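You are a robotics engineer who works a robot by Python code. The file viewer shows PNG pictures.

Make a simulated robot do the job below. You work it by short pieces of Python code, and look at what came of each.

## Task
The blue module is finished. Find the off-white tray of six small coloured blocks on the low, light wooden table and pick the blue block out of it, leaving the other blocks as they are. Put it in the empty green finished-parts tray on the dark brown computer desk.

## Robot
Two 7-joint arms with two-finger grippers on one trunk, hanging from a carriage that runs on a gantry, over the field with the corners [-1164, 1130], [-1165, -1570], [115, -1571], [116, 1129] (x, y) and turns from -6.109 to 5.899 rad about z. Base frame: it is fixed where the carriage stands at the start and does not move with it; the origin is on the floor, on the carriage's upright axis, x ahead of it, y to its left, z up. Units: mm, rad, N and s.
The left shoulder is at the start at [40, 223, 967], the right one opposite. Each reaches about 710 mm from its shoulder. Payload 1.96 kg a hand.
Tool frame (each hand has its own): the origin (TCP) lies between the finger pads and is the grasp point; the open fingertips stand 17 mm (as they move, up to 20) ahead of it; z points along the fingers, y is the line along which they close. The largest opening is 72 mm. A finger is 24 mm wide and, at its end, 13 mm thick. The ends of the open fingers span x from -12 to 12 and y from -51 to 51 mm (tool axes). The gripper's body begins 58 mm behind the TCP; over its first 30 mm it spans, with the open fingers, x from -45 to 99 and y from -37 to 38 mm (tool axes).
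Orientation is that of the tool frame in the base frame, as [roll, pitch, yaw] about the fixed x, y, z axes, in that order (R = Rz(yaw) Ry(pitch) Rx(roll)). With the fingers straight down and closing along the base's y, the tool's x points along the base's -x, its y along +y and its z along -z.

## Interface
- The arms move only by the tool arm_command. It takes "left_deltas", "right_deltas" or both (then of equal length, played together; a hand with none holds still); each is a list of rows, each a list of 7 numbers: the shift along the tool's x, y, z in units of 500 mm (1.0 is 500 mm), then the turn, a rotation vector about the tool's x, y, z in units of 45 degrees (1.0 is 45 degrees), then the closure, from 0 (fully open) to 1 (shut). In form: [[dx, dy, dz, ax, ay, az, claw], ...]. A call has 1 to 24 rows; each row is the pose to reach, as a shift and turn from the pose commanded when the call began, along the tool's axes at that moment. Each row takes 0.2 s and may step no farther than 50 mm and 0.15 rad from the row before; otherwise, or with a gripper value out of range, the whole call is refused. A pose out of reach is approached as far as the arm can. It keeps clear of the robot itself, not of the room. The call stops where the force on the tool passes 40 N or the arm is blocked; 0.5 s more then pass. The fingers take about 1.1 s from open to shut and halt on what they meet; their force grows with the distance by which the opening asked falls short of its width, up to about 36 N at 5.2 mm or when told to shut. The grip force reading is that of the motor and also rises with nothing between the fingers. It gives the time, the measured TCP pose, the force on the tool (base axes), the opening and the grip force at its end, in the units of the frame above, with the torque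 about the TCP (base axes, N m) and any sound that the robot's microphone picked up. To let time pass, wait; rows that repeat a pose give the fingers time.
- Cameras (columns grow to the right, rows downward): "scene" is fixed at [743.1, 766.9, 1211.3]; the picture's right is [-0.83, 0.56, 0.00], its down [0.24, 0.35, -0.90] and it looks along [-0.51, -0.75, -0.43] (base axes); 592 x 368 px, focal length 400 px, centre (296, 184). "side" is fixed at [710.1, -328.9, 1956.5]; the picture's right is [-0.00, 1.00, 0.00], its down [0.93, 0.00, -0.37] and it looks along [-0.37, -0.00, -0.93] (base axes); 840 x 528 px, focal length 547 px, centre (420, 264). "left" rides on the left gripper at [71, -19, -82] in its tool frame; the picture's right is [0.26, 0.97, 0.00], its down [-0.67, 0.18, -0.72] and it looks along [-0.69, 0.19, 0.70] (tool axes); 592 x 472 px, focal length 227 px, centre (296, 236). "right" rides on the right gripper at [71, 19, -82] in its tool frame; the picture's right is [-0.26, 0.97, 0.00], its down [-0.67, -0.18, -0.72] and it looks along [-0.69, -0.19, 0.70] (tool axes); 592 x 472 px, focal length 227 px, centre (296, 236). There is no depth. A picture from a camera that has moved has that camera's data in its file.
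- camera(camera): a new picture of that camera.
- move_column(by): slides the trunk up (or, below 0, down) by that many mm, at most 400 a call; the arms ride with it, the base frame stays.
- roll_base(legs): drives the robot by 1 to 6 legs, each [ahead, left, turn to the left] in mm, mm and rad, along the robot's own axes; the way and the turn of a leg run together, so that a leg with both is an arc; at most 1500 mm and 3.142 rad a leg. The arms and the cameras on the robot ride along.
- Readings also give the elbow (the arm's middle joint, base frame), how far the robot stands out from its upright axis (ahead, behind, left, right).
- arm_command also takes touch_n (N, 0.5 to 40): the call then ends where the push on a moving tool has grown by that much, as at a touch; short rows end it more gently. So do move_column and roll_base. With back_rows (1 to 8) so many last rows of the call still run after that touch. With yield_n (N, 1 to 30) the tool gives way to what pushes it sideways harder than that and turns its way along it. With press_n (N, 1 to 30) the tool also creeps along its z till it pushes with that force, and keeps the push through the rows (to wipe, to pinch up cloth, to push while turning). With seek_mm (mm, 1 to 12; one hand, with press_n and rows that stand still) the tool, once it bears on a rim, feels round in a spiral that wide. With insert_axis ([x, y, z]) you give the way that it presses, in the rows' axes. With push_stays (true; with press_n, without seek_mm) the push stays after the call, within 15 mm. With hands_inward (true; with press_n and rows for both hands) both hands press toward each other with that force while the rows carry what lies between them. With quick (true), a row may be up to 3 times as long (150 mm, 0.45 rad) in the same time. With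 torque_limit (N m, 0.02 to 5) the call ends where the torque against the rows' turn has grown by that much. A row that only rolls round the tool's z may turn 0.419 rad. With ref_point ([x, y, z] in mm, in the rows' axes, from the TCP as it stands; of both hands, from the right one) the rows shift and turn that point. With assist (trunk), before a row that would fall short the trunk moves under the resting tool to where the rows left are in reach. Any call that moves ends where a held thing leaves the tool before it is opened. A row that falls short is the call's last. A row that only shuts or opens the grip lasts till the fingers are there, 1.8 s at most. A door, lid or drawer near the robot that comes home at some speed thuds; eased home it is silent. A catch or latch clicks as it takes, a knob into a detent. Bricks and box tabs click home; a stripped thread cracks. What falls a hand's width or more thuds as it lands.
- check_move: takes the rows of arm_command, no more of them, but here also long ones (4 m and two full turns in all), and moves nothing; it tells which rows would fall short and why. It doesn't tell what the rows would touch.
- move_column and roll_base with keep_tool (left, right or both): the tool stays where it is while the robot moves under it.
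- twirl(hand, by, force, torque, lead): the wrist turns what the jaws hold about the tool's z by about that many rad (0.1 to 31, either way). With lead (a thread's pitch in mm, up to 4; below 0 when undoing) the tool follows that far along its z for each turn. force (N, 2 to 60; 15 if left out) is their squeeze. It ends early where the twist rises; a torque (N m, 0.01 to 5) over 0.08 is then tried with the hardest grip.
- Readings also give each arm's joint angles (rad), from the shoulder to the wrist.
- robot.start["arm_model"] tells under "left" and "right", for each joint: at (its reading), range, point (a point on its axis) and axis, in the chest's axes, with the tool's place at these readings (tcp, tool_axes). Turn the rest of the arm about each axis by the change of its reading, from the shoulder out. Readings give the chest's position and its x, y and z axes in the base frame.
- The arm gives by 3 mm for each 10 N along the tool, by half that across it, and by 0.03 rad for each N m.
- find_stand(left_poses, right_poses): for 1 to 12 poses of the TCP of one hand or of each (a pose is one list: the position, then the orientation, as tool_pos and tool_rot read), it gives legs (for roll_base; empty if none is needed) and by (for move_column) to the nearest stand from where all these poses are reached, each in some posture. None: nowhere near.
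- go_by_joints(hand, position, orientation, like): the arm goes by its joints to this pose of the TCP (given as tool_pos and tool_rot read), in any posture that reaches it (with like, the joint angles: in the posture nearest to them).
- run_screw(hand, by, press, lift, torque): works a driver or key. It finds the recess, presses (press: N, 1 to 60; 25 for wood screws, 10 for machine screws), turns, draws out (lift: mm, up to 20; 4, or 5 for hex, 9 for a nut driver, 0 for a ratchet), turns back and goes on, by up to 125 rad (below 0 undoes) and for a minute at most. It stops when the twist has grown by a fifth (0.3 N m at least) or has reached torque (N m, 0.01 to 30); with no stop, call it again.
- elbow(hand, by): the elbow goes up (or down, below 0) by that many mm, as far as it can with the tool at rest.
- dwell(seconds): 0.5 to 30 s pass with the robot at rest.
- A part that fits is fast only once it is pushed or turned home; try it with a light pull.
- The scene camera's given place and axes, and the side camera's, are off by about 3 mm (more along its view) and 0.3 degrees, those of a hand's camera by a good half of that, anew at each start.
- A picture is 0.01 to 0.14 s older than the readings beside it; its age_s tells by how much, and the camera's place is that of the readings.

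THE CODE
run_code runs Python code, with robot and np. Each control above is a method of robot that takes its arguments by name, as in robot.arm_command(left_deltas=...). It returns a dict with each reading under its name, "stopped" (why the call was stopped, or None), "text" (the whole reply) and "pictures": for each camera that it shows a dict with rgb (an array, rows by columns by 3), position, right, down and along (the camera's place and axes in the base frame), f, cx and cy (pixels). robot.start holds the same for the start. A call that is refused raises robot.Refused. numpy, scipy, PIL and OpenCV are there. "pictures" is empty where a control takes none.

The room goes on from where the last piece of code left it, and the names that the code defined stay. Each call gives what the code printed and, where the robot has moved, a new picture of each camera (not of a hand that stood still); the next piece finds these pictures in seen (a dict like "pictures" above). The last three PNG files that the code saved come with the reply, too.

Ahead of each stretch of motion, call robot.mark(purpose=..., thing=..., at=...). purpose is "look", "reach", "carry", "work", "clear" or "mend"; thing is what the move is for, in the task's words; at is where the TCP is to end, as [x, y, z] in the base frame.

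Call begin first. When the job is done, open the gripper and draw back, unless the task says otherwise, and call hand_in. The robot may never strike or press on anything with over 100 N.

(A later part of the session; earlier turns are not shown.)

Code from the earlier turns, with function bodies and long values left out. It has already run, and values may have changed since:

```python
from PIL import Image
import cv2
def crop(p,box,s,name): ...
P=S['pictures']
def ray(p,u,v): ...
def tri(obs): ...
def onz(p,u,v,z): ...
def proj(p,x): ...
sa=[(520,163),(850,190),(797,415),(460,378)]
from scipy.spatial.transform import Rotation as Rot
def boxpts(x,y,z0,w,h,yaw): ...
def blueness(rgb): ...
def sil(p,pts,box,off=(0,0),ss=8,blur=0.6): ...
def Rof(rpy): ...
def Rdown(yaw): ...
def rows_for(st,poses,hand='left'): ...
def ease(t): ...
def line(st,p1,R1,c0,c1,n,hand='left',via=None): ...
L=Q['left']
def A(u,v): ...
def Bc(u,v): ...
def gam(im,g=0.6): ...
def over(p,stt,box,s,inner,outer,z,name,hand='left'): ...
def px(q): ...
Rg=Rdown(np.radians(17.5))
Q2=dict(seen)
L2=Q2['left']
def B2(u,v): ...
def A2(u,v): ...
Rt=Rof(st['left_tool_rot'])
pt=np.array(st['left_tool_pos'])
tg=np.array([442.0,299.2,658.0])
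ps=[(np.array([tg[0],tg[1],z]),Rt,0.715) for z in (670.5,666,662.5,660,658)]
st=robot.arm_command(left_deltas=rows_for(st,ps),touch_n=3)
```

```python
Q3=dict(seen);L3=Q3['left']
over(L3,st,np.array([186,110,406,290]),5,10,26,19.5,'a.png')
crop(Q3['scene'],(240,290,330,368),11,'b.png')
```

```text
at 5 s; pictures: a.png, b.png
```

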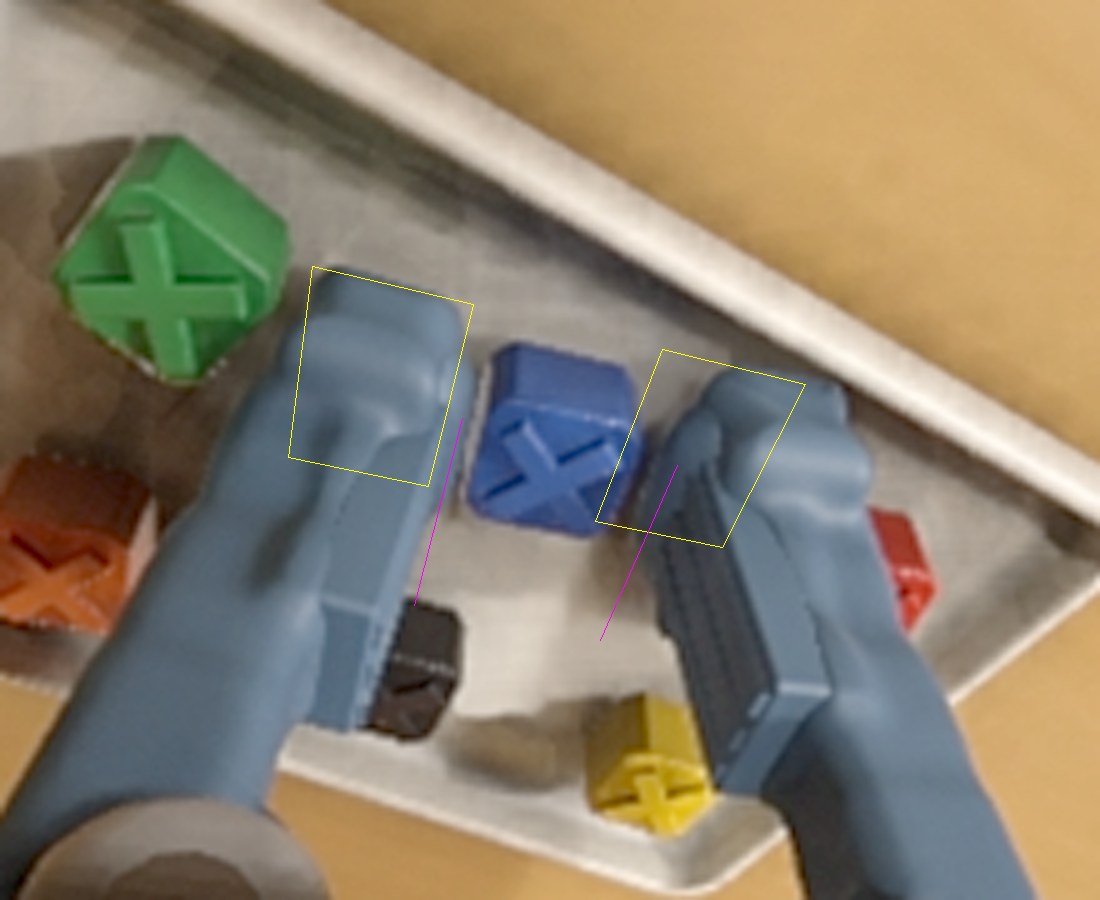

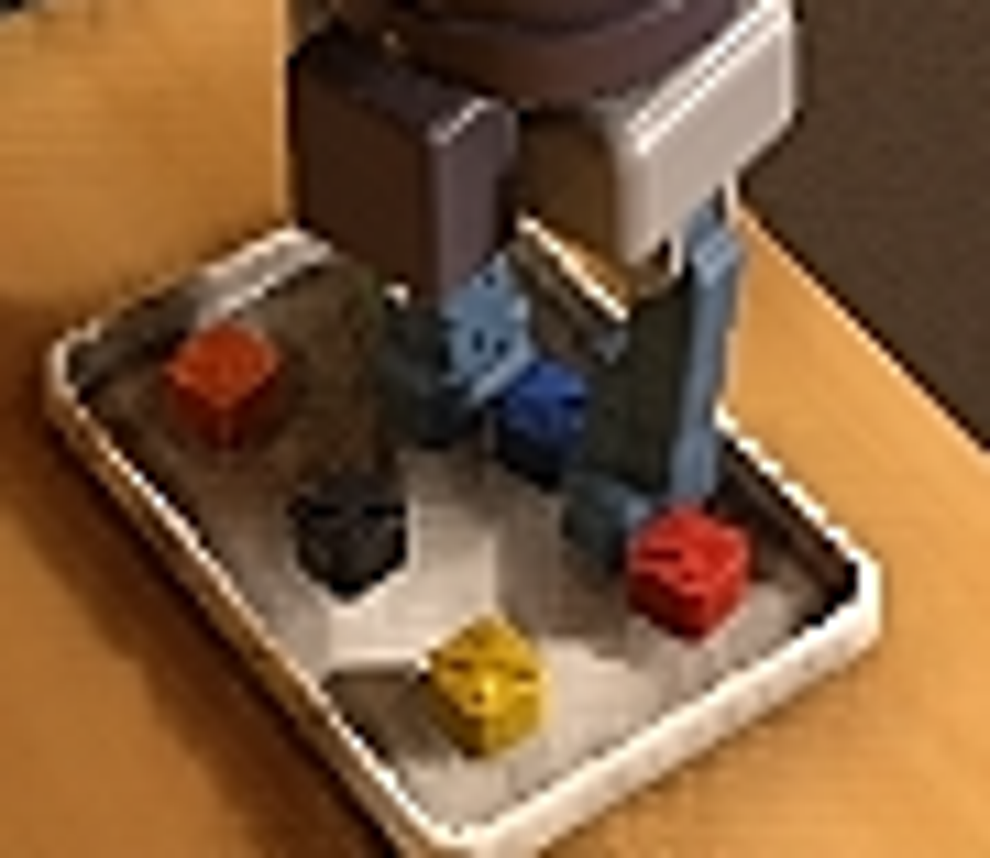

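```python
robot.mark(purpose="reach",thing="blue block",at=[442.7,299.9,658.0])
d=-0.8/500
st=robot.arm_command(left_deltas=[[0,0,d,0,0,0,0.78],[0,0,d,0,0,0,0.86]])
print(st['text'])
```

```text
time: 6.8
left_tool_pos: [442.4, 300.2, 659.1]
left_tool_rot: [-3.14, -0.004, -2.836]
left_ft_force: [-0.3, 1.3, 0.0]
left_moment: [-0.01, 0.0, -0.01]
left_gripper_width: 15.9
left_grasp_force: 35.8
left_joint angles: [1.951, -0.044, -0.436, 1.45, -0.482, -0.492, 0.414]
left_elbow: [293.6, 223.1, 1041.5]
right_tool_pos: [253.3, 35.7, 842.4]
right_tool_rot: [-3.14, 0.0, -3.141]
right_ft_force: [-0.1, -0.5, -0.1]
right_moment: [-0.03, 0.02, 0.01]
right_gripper_width: 72.2
right_grasp_force: 0.1
right_joint angles: [2.327, -0.066, 1.368, 1.925, 1.037, -0.613, 0.513]
right_elbow: [232.4, -177.9, 1139.1]
left joints allow a turn about the tool's z of: [4.014, -3.665]
trunk travel left (down, up): [-450.0, 390.0]
robot x, y, heading: [-0.1, -0.2, 0.0]
stands out: [490.0, 94.0, 347.0, 277.0]
chest position: [0.2, -0.8, 967.6]
chest axes: [[1.0, 0.0, 0.0], [0.0, 1.0, 0.0], [0.0, 0.0, 1.0]]
at 7 s; pictures: scene, left, side
```

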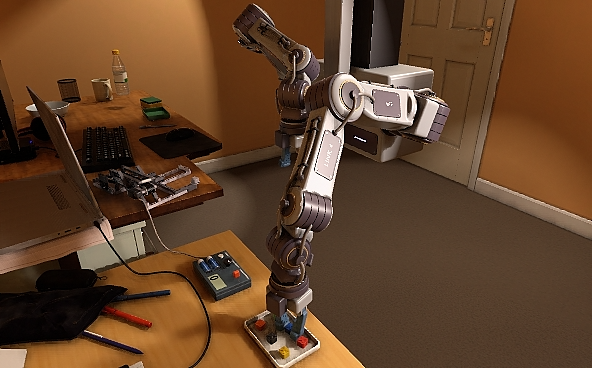

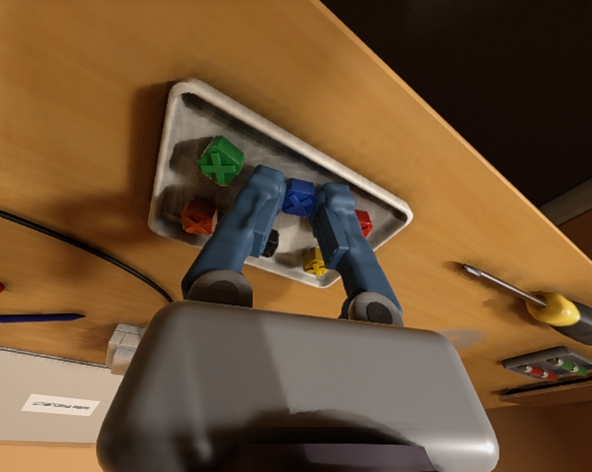

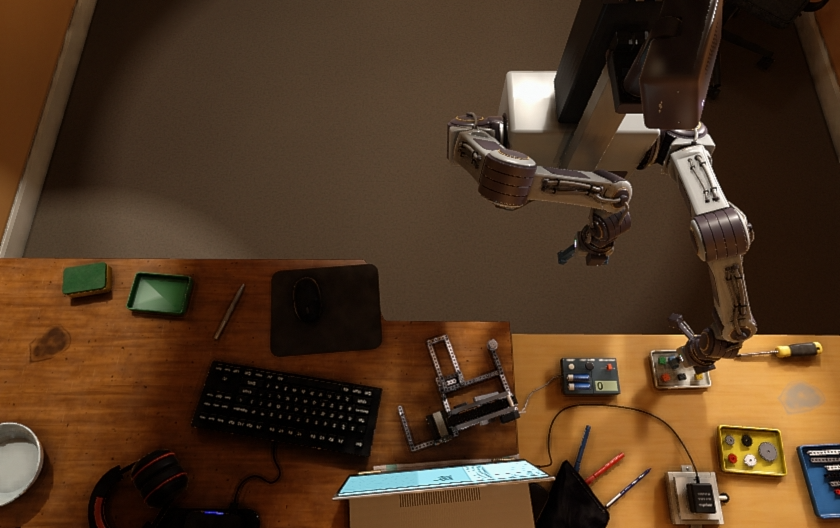

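```python
from scipy.interpolate import interp1d
def bez(st,ctrl,R1,c,n):
    p0=np.array(st['left_tool_pos']);R0=Rof(st['left_tool_rot'])
    C=np.array([p0,*ctrl],float);t=np.linspace(0,1,200)
    from math import comb
    k=len(C)-1
    pts=sum(comb(k,i)*((1-t)**(k-i)*t**i)[:,None]*C[i] for i in range(k+1))
    s=np.r_[0,np.cumsum(np.linalg.norm(np.diff(pts,axis=0),axis=1))];f=interp1d(s/s[-1],pts,axis=0)
    w=Rot.from_matrix(R0.T@R1).as_rotvec()
    return [(f(min(1,ease(i/n))),R0@Rot.from_rotvec(w*ease(i/n)).as_matrix(),c) for i in range(1,n+1)]
pt=np.array(st['left_tool_pos'])
ps=bez(st,[pt+[0,0,110],[400,290,850],[309,270,850]],Rg,0.86,10)
print(np.array([p for p,_,_ in ps]))
robot.mark(purpose="carry",thing="blue block",at=[309,270,850])
st=robot.arm_command(left_deltas=rows_for(st,ps))
print(st['text'])
```

```text
[[442.4 300.2 665.6]
 [441.6 300.  684.4]
 [438.5 299.3 713.4]
 [430.6 297.4 749.4]
 [415.1 293.8 787. ]
 [390.7 288.2 819.1]
 [360.8 281.5 839.4]
 [333.6 275.4 847.9]
 [315.3 271.4 849.9]
 [309.  270.  850. ]]
time: 9.4
left_tool_pos: [308.4, 269.2, 851.1]
left_tool_rot: [-3.14, 0.001, -2.837]
left_ft_force: [0.8, -0.1, -0.8]
left_moment: [0.02, 0.01, 0.0]
left_gripper_width: 15.9
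left_grasp_force: 35.9
left_joint angles: [2.834, -0.29, -0.473, 2.25, -0.508, -0.667, 0.241]
left_elbow: [140.0, 157.7, 1201.3]
right_tool_pos: [253.3, 35.7, 842.5]
right_tool_rot: [-3.14, 0.0, -3.141]
right_ft_force: [-0.2, 0.6, 0.0]
right_moment: [-0.01, 0.01, 0.0]
right_gripper_width: 72.2
right_grasp_force: 0.1
right_joint angles: [2.327, -0.066, 1.37, 1.923, 1.038, -0.614, 0.511]
right_elbow: [232.4, -177.9, 1139.1]
left joints allow a turn about the tool's z of: [0.175, -2.793]
trunk travel left (down, up): [-450.0, 390.0]
robot x, y, heading: [-0.1, -0.2, 0.0]
stands out: [356.0, 94.0, 313.0, 277.0]
chest position: [0.2, -0.8, 967.1]
chest axes: [[1.0, 0.0, 0.0], [0.0, 1.0, 0.0], [0.0, 0.0, 1.0]]
at 9 s; pictures: scene, left, side
```

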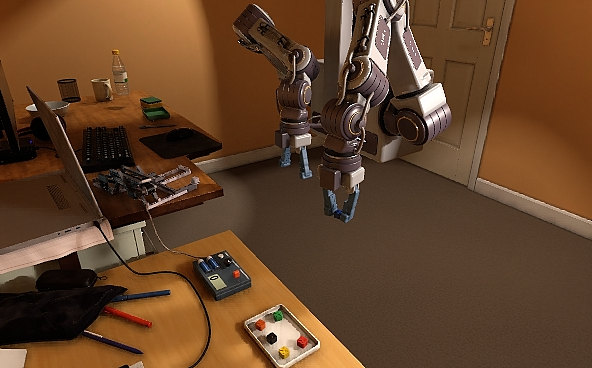

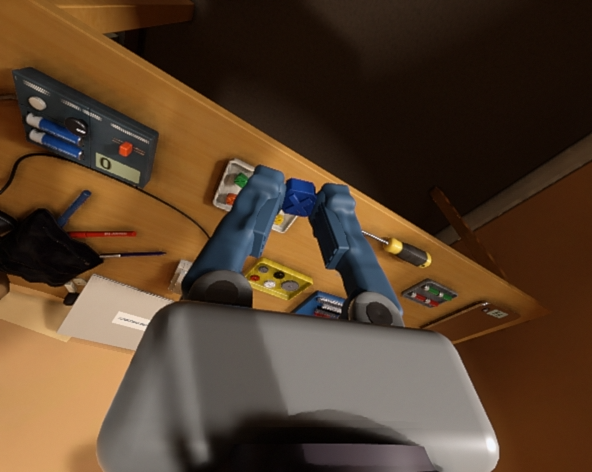

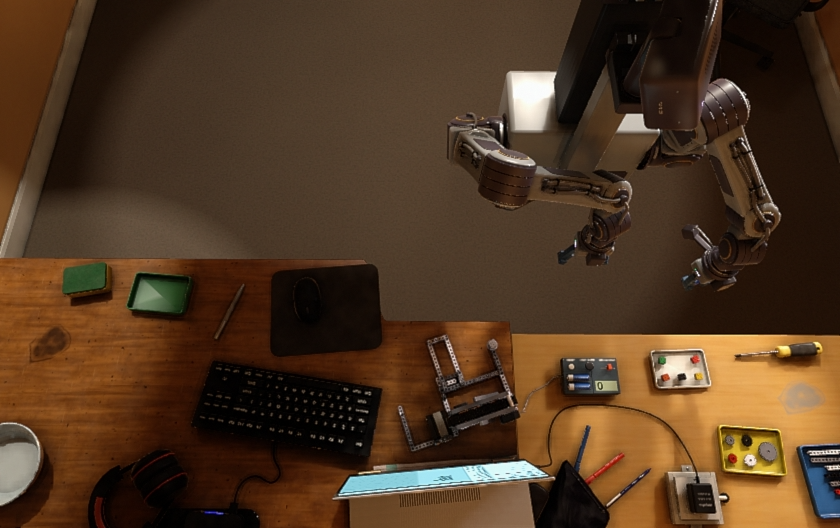

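```python
robot.mark(purpose="carry",thing="blue block",at=[309,-927,851])
st=robot.roll_base(legs=[[0,-1195,0]])
print(st['text'])
```

```text
time: 15.3
left_tool_pos: [306.9, -940.5, 850.6]
left_tool_rot: [-3.139, 0.002, -2.846]
left_ft_force: [0.7, 0.7, 0.1]
left_moment: [0.01, 0.03, -0.01]
left_gripper_width: 15.9
left_grasp_force: 36.5
left_joint angles: [2.834, -0.29, -0.473, 2.251, -0.508, -0.667, 0.241]
left_elbow: [136.3, -1047.1, 1199.8]
right_tool_pos: [247.0, -1175.2, 841.4]
right_tool_rot: [-3.141, 0.001, 3.133]
right_ft_force: [0.1, -0.2, 0.1]
right_moment: [0.0, -0.01, 0.02]
right_gripper_width: 72.2
right_grasp_force: 0.1
right_joint angles: [2.327, -0.066, 1.37, 1.923, 1.038, -0.614, 0.511]
right_elbow: [223.2, -1388.4, 1141.7]
trunk travel left (down, up): [-449.0, 391.0]
robot x, y, heading: [-3.1, -1205.7, -0.005]
stands out: [356.0, 94.0, 312.0, 278.0]
chest position: [-4.5, -1207.8, 966.7]
chest axes: [[1.0, -0.0091, 0.0], [0.0091, 1.0, -0.0008], [0.0, 0.0008, 1.0]]
at 15 s; pictures: scene, right, left, side
```

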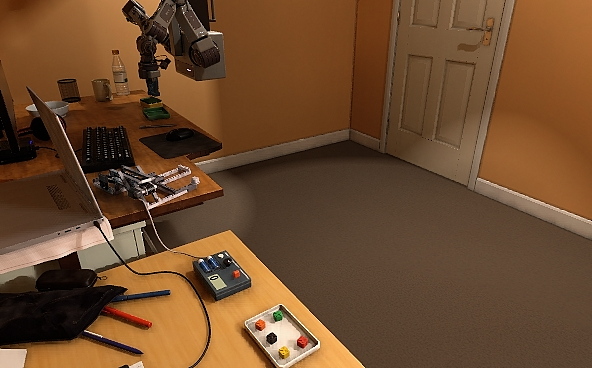

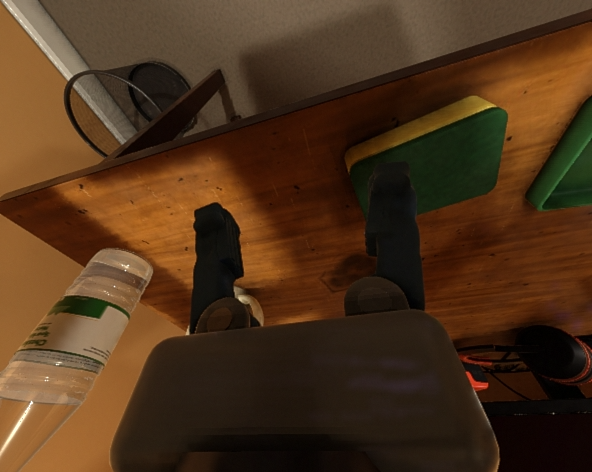

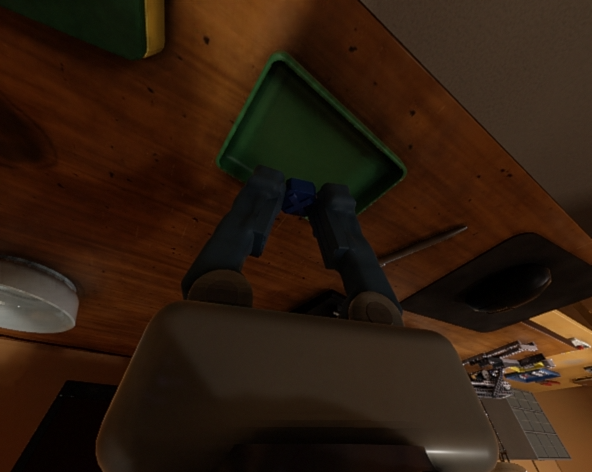

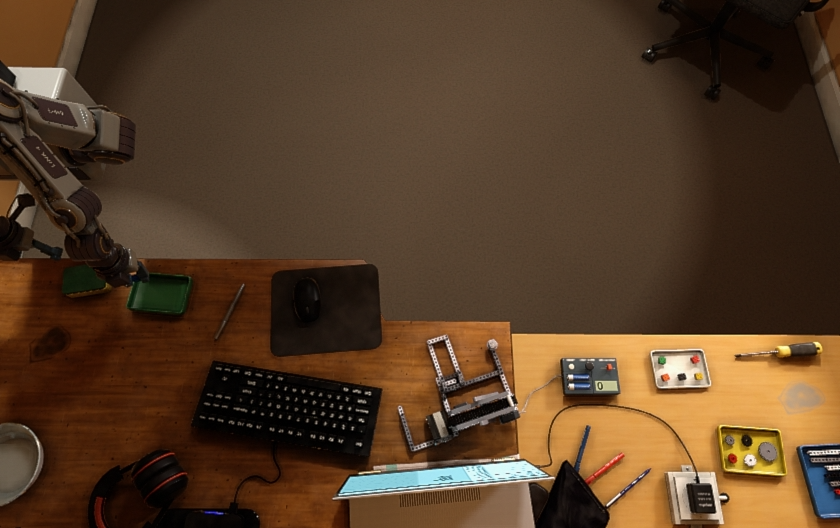

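```python
Q4=dict(seen);L4=Q4['left']
im=gam(cv2.resize(L4['rgb'][40:240,200:420],None,fx=5,fy=5,interpolation=cv2.INTER_CUBIC),.55);Image.fromarray(im).save('a.png')
cs=[(279,52),(407,173),(216,164)]
for z in (755,760,765,770):
    e=np.array([onz(L4,*q,z) for q in cs]);print(z,e,np.linalg.norm(e[1]-e[0]),np.linalg.norm(e[2]-e[0]),(e[1]+e[2])/2)
for q,s_ in zip(cs,[sa[0],sa[1],sa[3]]):
    print(tri([(L4,*q),(P['side'],50+s_[0]/6,245+s_[1]/6)]))
print('pen tip',tri([(L4,467,227),(P['side'],243.5,284),(P['scene'],177,125.3)]))
print('corner R/L',tri([(L4,216,164),(Q4['right'],531,208)]))
```

```text
755 [[ 268.4 -976.9  755. ]
 [ 281.1 -843.5  755. ]
 [ 361.1 -985.9  755. ]] 134.0929143152852 93.16151004769743 [ 321.1 -914.7  755. ]
760 [[ 267.7 -977.   760. ]
 [ 280.1 -847.3  760. ]
 [ 357.8 -985.7  760. ]] 130.29209474852556 90.52087767673103 [ 318.9 -916.5  760. ]
765 [[ 267.  -977.   765. ]
 [ 279.  -851.1  765. ]
 [ 354.5 -985.5  765. ]] 126.49127518176564 87.88024530576452 [ 316.8 -918.3  765. ]
770 [[ 266.4 -977.1  770. ]
 [ 278.  -855.   770. ]
 [ 351.2 -985.3  770. ]] 122.69045561500587 85.23961293479806 [ 314.6 -920.1  770. ]
(array([ 264.8, -977.9,  786.7]), [0.9, 0.9])
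(array([ 274.5, -857.2,  774.9]), [2.8, 2.8])
(array([ 347.6, -986.9,  777.9]), [2.3, 2.3])
pen tip (array([ 286.3, -739.4,  755.4]), [3.0, 3.7, 3.0])
corner R/L (array([ 357.1, -985.8,  761.7]), [0.4, 0.4])
at 15 s; pictures: a.png
```

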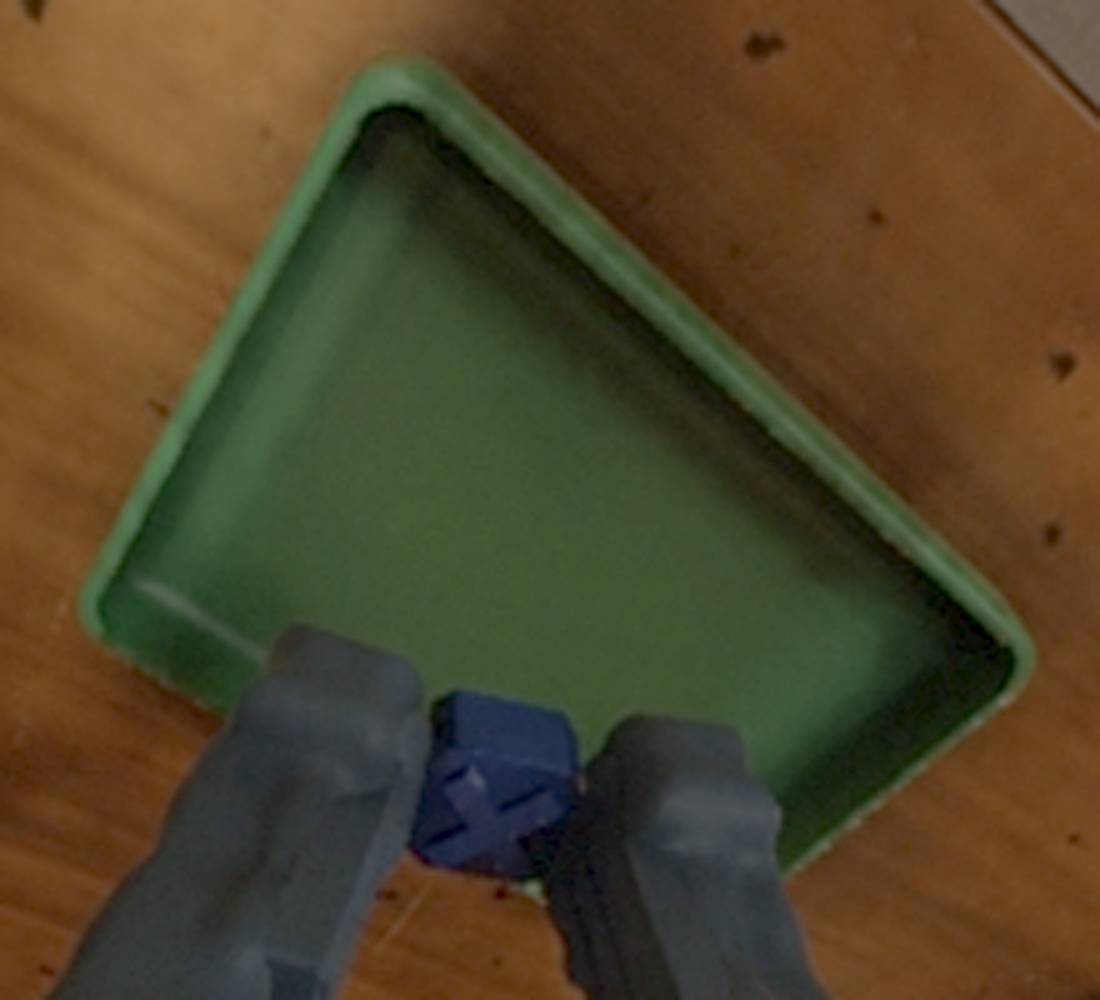

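```python
Rt=Rof(st['left_tool_rot'])
robot.mark(purpose="carry",thing="blue block",at=[316,-920,768])
st=robot.arm_command(left_deltas=rows_for(st,bez(st,[[316,-920,825],[316,-920,784]],Rt,0.86,4)))
print(st['stopped'],st['left_tool_pos'],st['left_ft_force'],st['left_gripper_width'])
if not st['stopped']:
    st=robot.arm_command(left_deltas=[[0,0,d/500,0,0,0,0.86] for d in np.arange(3,28,3.0)],touch_n=3)
    print(st['text'])
```

```text
None [314.2, -918.5, 783.3] [-0.4, -0.4, -0.1] 15.9
time: 18.2
left_tool_pos: [315.7, -918.9, 774.7]
left_tool_rot: [-3.141, 0.002, -2.846]
left_ft_force: [1.1, -0.5, 1.6]
left_moment: [-0.01, 0.02, -0.01]
left_gripper_width: 15.9
left_grasp_force: 36.6
left_joint angles: [2.557, -0.187, -0.482, 2.218, -0.445, -0.414, 0.168]
left_elbow: [196.9, -1021.7, 1167.2]
right_tool_pos: [247.5, -1173.9, 840.7]
right_tool_rot: [-3.141, 0.001, 3.133]
right_ft_force: [0.1, -0.7, 0.1]
right_moment: [0.05, 0.01, 0.02]
right_gripper_width: 72.2
right_grasp_force: 0.0
right_joint angles: [2.327, -0.066, 1.37, 1.923, 1.038, -0.614, 0.511]
right_elbow: [223.2, -1388.4, 1141.7]
left joints allow a turn about the tool's z of: [2.967, -2.967]
trunk travel left (down, up): [-449.0, 391.0]
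robot x, y, heading: [-3.0, -1205.3, -0.005]
stands out: [365.0, 94.0, 333.0, 277.0]
chest position: [-5.7, -1207.2, 966.3]
chest axes: [[1.0, -0.0091, 0.0], [0.0091, 1.0, 0.0], [0.0, 0.0, 1.0]]
stopped in row 5 (left hand): the force on the tool changed by as much as was asked; the commanded pose now lies on the row's line, as far along as the tool got
at 18 s; pictures: scene, left, side
```

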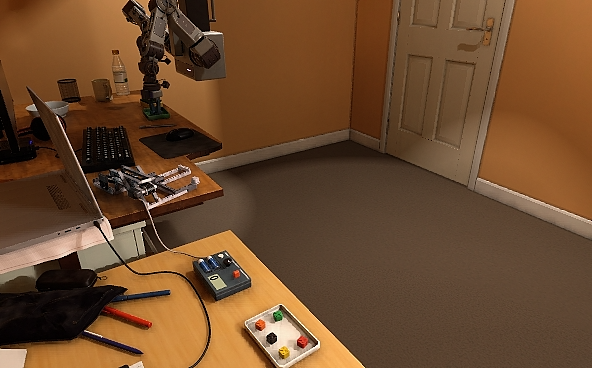

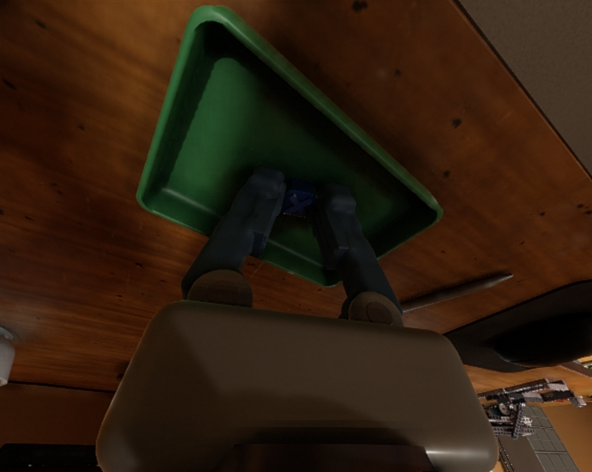

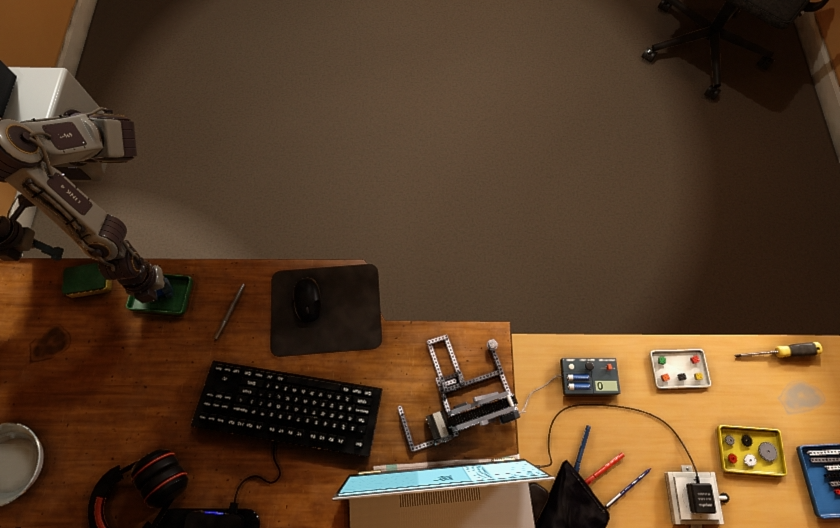

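```python
L5=seen['left']
print('knots',tri([(L4,353,49),(L5,360,6)]),tri([(L4,412.5,112.8),(L5,456.5,122.5)]),tri([(L4,375,83),(L5,397.5,72.5)]))
print('rim',tri([(L4,407,173),(L5,443,213)]),tri([(L4,216,164),(L5,136,197)]))
im=gam(cv2.resize(L5['rgb'][120:300,200:400],None,fx=5,fy=5,interpolation=cv2.INTER_CUBIC),.5);Image.fromarray(im).save('a.png')
```

```text
knots (array([ 243.3, -937.9,  745.7]), [0.0, 0.0]) (array([ 247.6, -876.1,  748.6]), [0.1, 0.1]) (array([ 249.1, -912.4,  746. ]), [0.2, 0.2])
rim (array([ 278.8, -850.1,  763.7]), [0.4, 0.4]) (array([ 353.4, -986.6,  765. ]), [1.4, 1.4])
at 18 s; pictures: a.png
```

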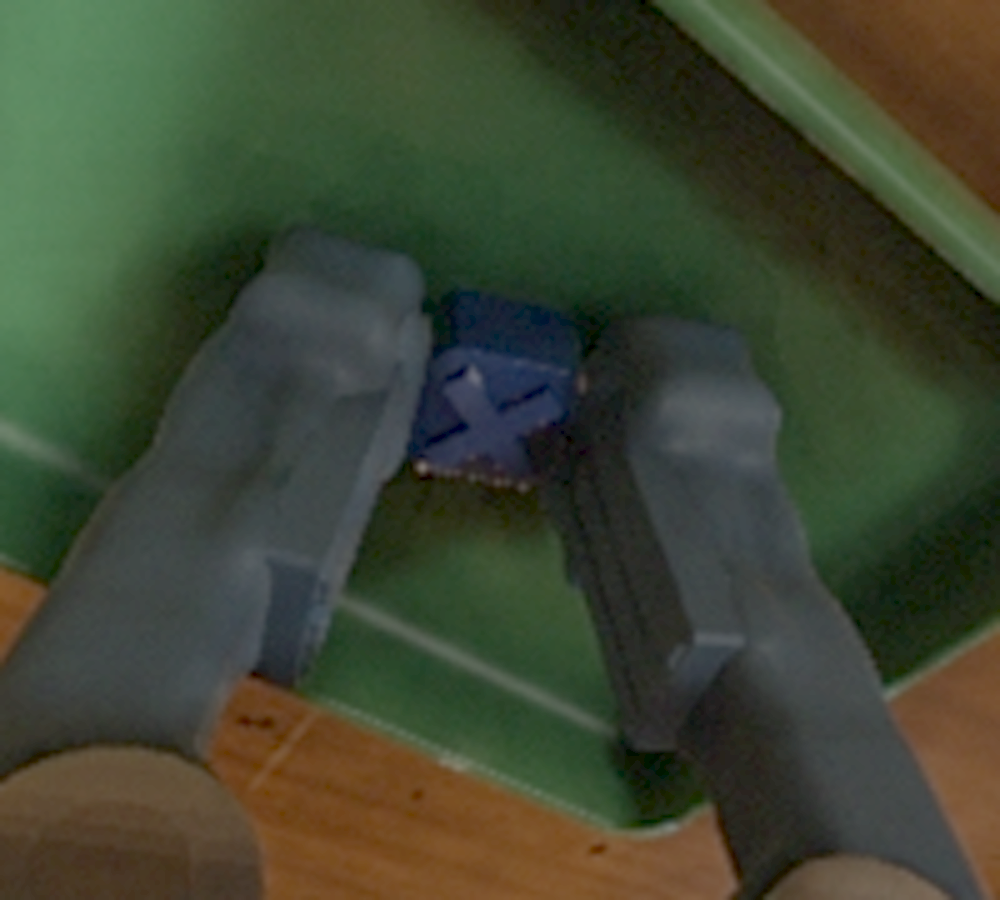

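```python
robot.mark(purpose="clear",thing="blue block",at=[316,-919,875])
rows=[[0,0,0,0,0,0,0.60]]+[[0,0,-d/500,0,0,0,c] for d,c in ((6,.58),(22,.5),(48,.3),(75,.1),(93,0),(100,0))]
st=robot.arm_command(left_deltas=rows)
print(st['text'])
```

```text
time: 20.6
left_tool_pos: [315.3, -918.8, 874.6]
left_tool_rot: [-3.138, 0.007, -2.845]
left_ft_force: [0.6, -0.3, 1.1]
left_moment: [-0.01, -0.05, -0.01]
left_gripper_width: 71.8
left_grasp_force: 0.2
left_joint angles: [2.864, -0.241, -0.527, 2.173, -0.494, -0.77, 0.195]
left_elbow: [129.9, -1036.6, 1210.2]
right_tool_pos: [247.4, -1174.0, 840.8]
right_tool_rot: [-3.141, 0.001, 3.133]
right_ft_force: [0.1, -0.2, -1.6]
right_moment: [-0.02, 0.03, 0.01]
right_gripper_width: 72.2
right_grasp_force: 0.0
right_joint angles: [2.327, -0.066, 1.37, 1.923, 1.038, -0.614, 0.511]
right_elbow: [223.2, -1388.4, 1141.7]
left joints allow a turn about the tool's z of: [0.698, -2.793]
trunk travel left (down, up): [-449.0, 391.0]
robot x, y, heading: [-3.1, -1205.3, -0.005]
stands out: [364.0, 94.0, 344.0, 277.0]
chest position: [-5.8, -1207.2, 966.4]
chest axes: [[1.0, -0.0091, 0.0], [0.0091, 1.0, 0.0], [0.0, 0.0, 1.0]]
at 21 s; pictures: scene, left, side
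```

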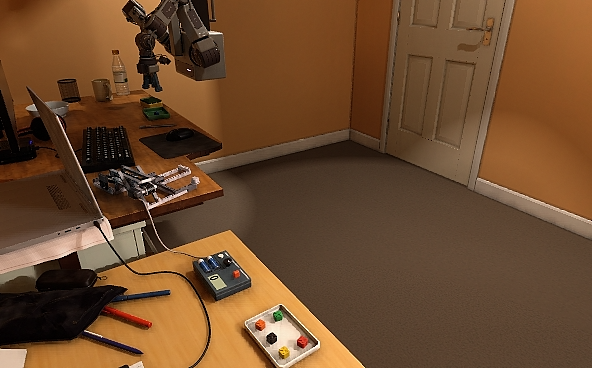

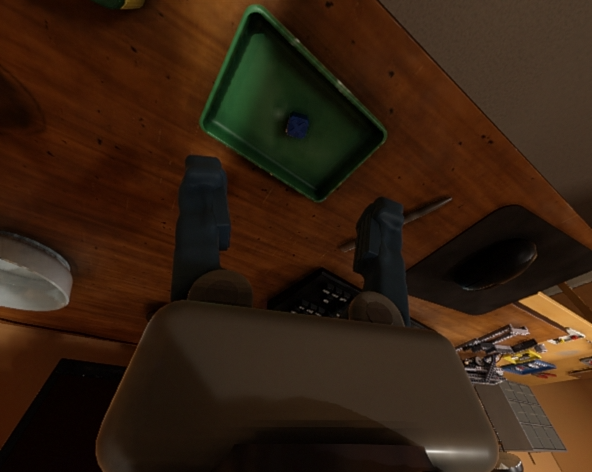

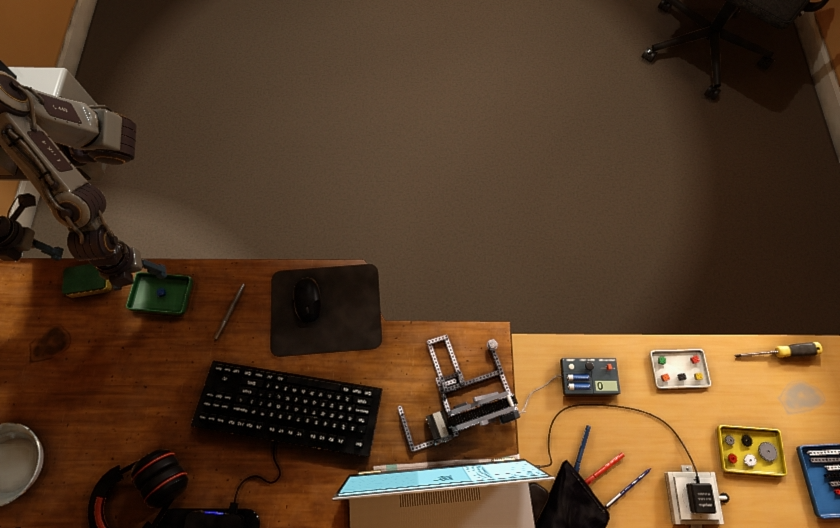

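```python
F=dict(seen)
Image.fromarray(gam(cv2.resize(F['left']['rgb'][30:240,190:420],None,fx=4,fy=4,interpolation=cv2.INTER_CUBIC),.6)).save('a.png')
def pair(k,b,s): return np.hstack([cv2.resize(X[k]['rgb'][b[1]:b[3],b[0]:b[2]],None,fx=s,fy=s,interpolation=cv2.INTER_CUBIC) for X in (P,F)])
Image.fromarray(pair('scene',(235,295,330,368),7)).save('b.png')
Image.fromarray(gam(pair('side',(50,245,260,350),4),.7)).save('c.png')
```

```text
at 21 s; pictures: a.png, b.png, c.png
```

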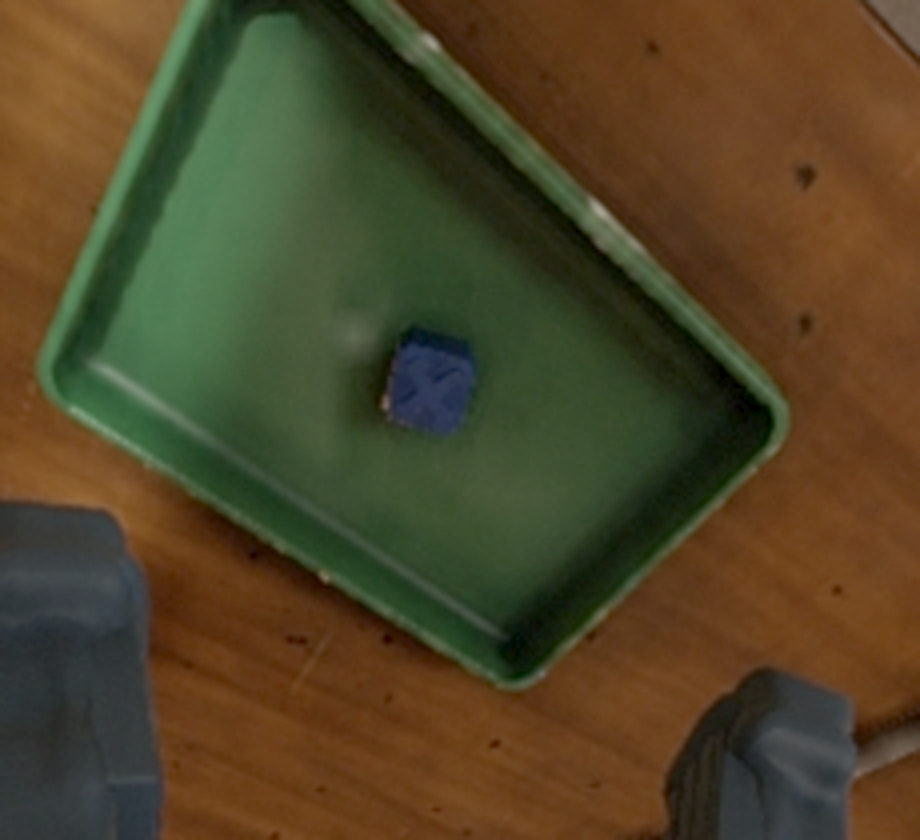

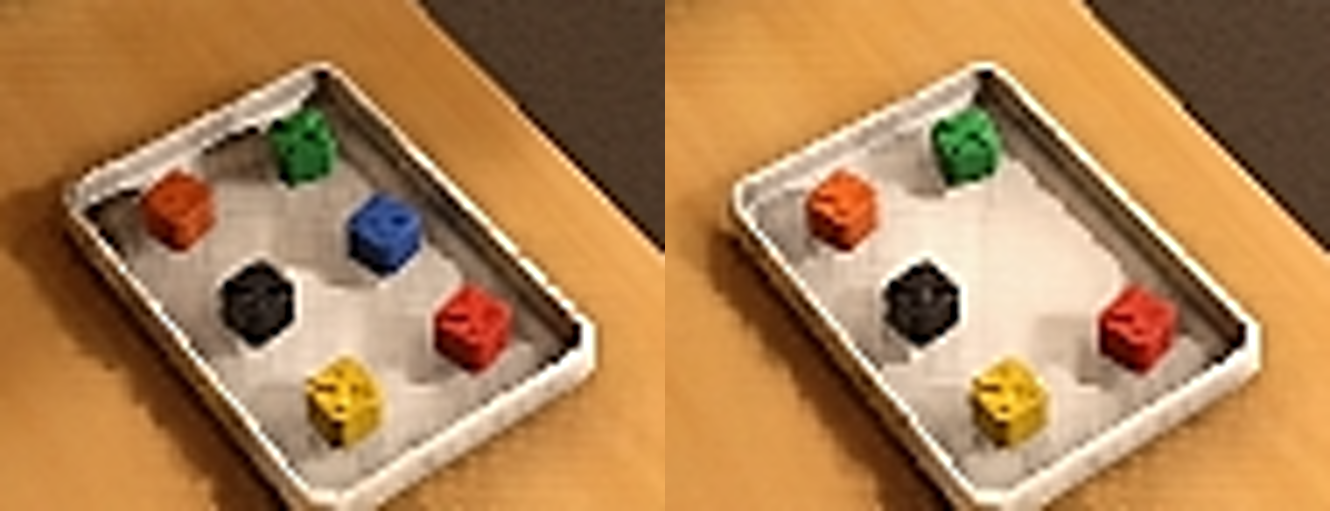

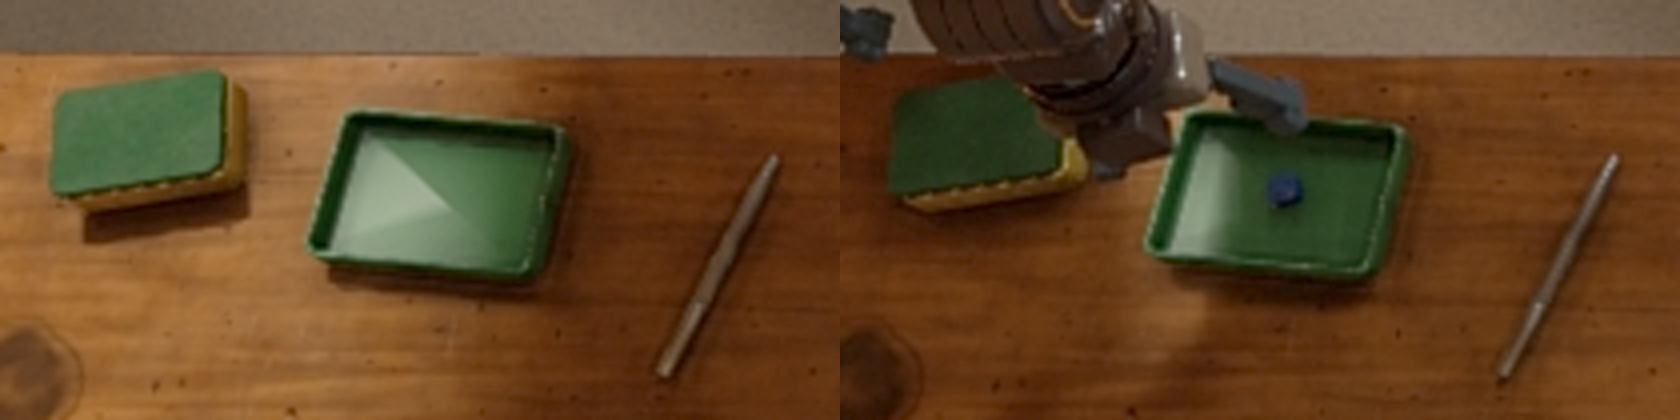

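Request:
hand_in()

```text
Handed in.
```

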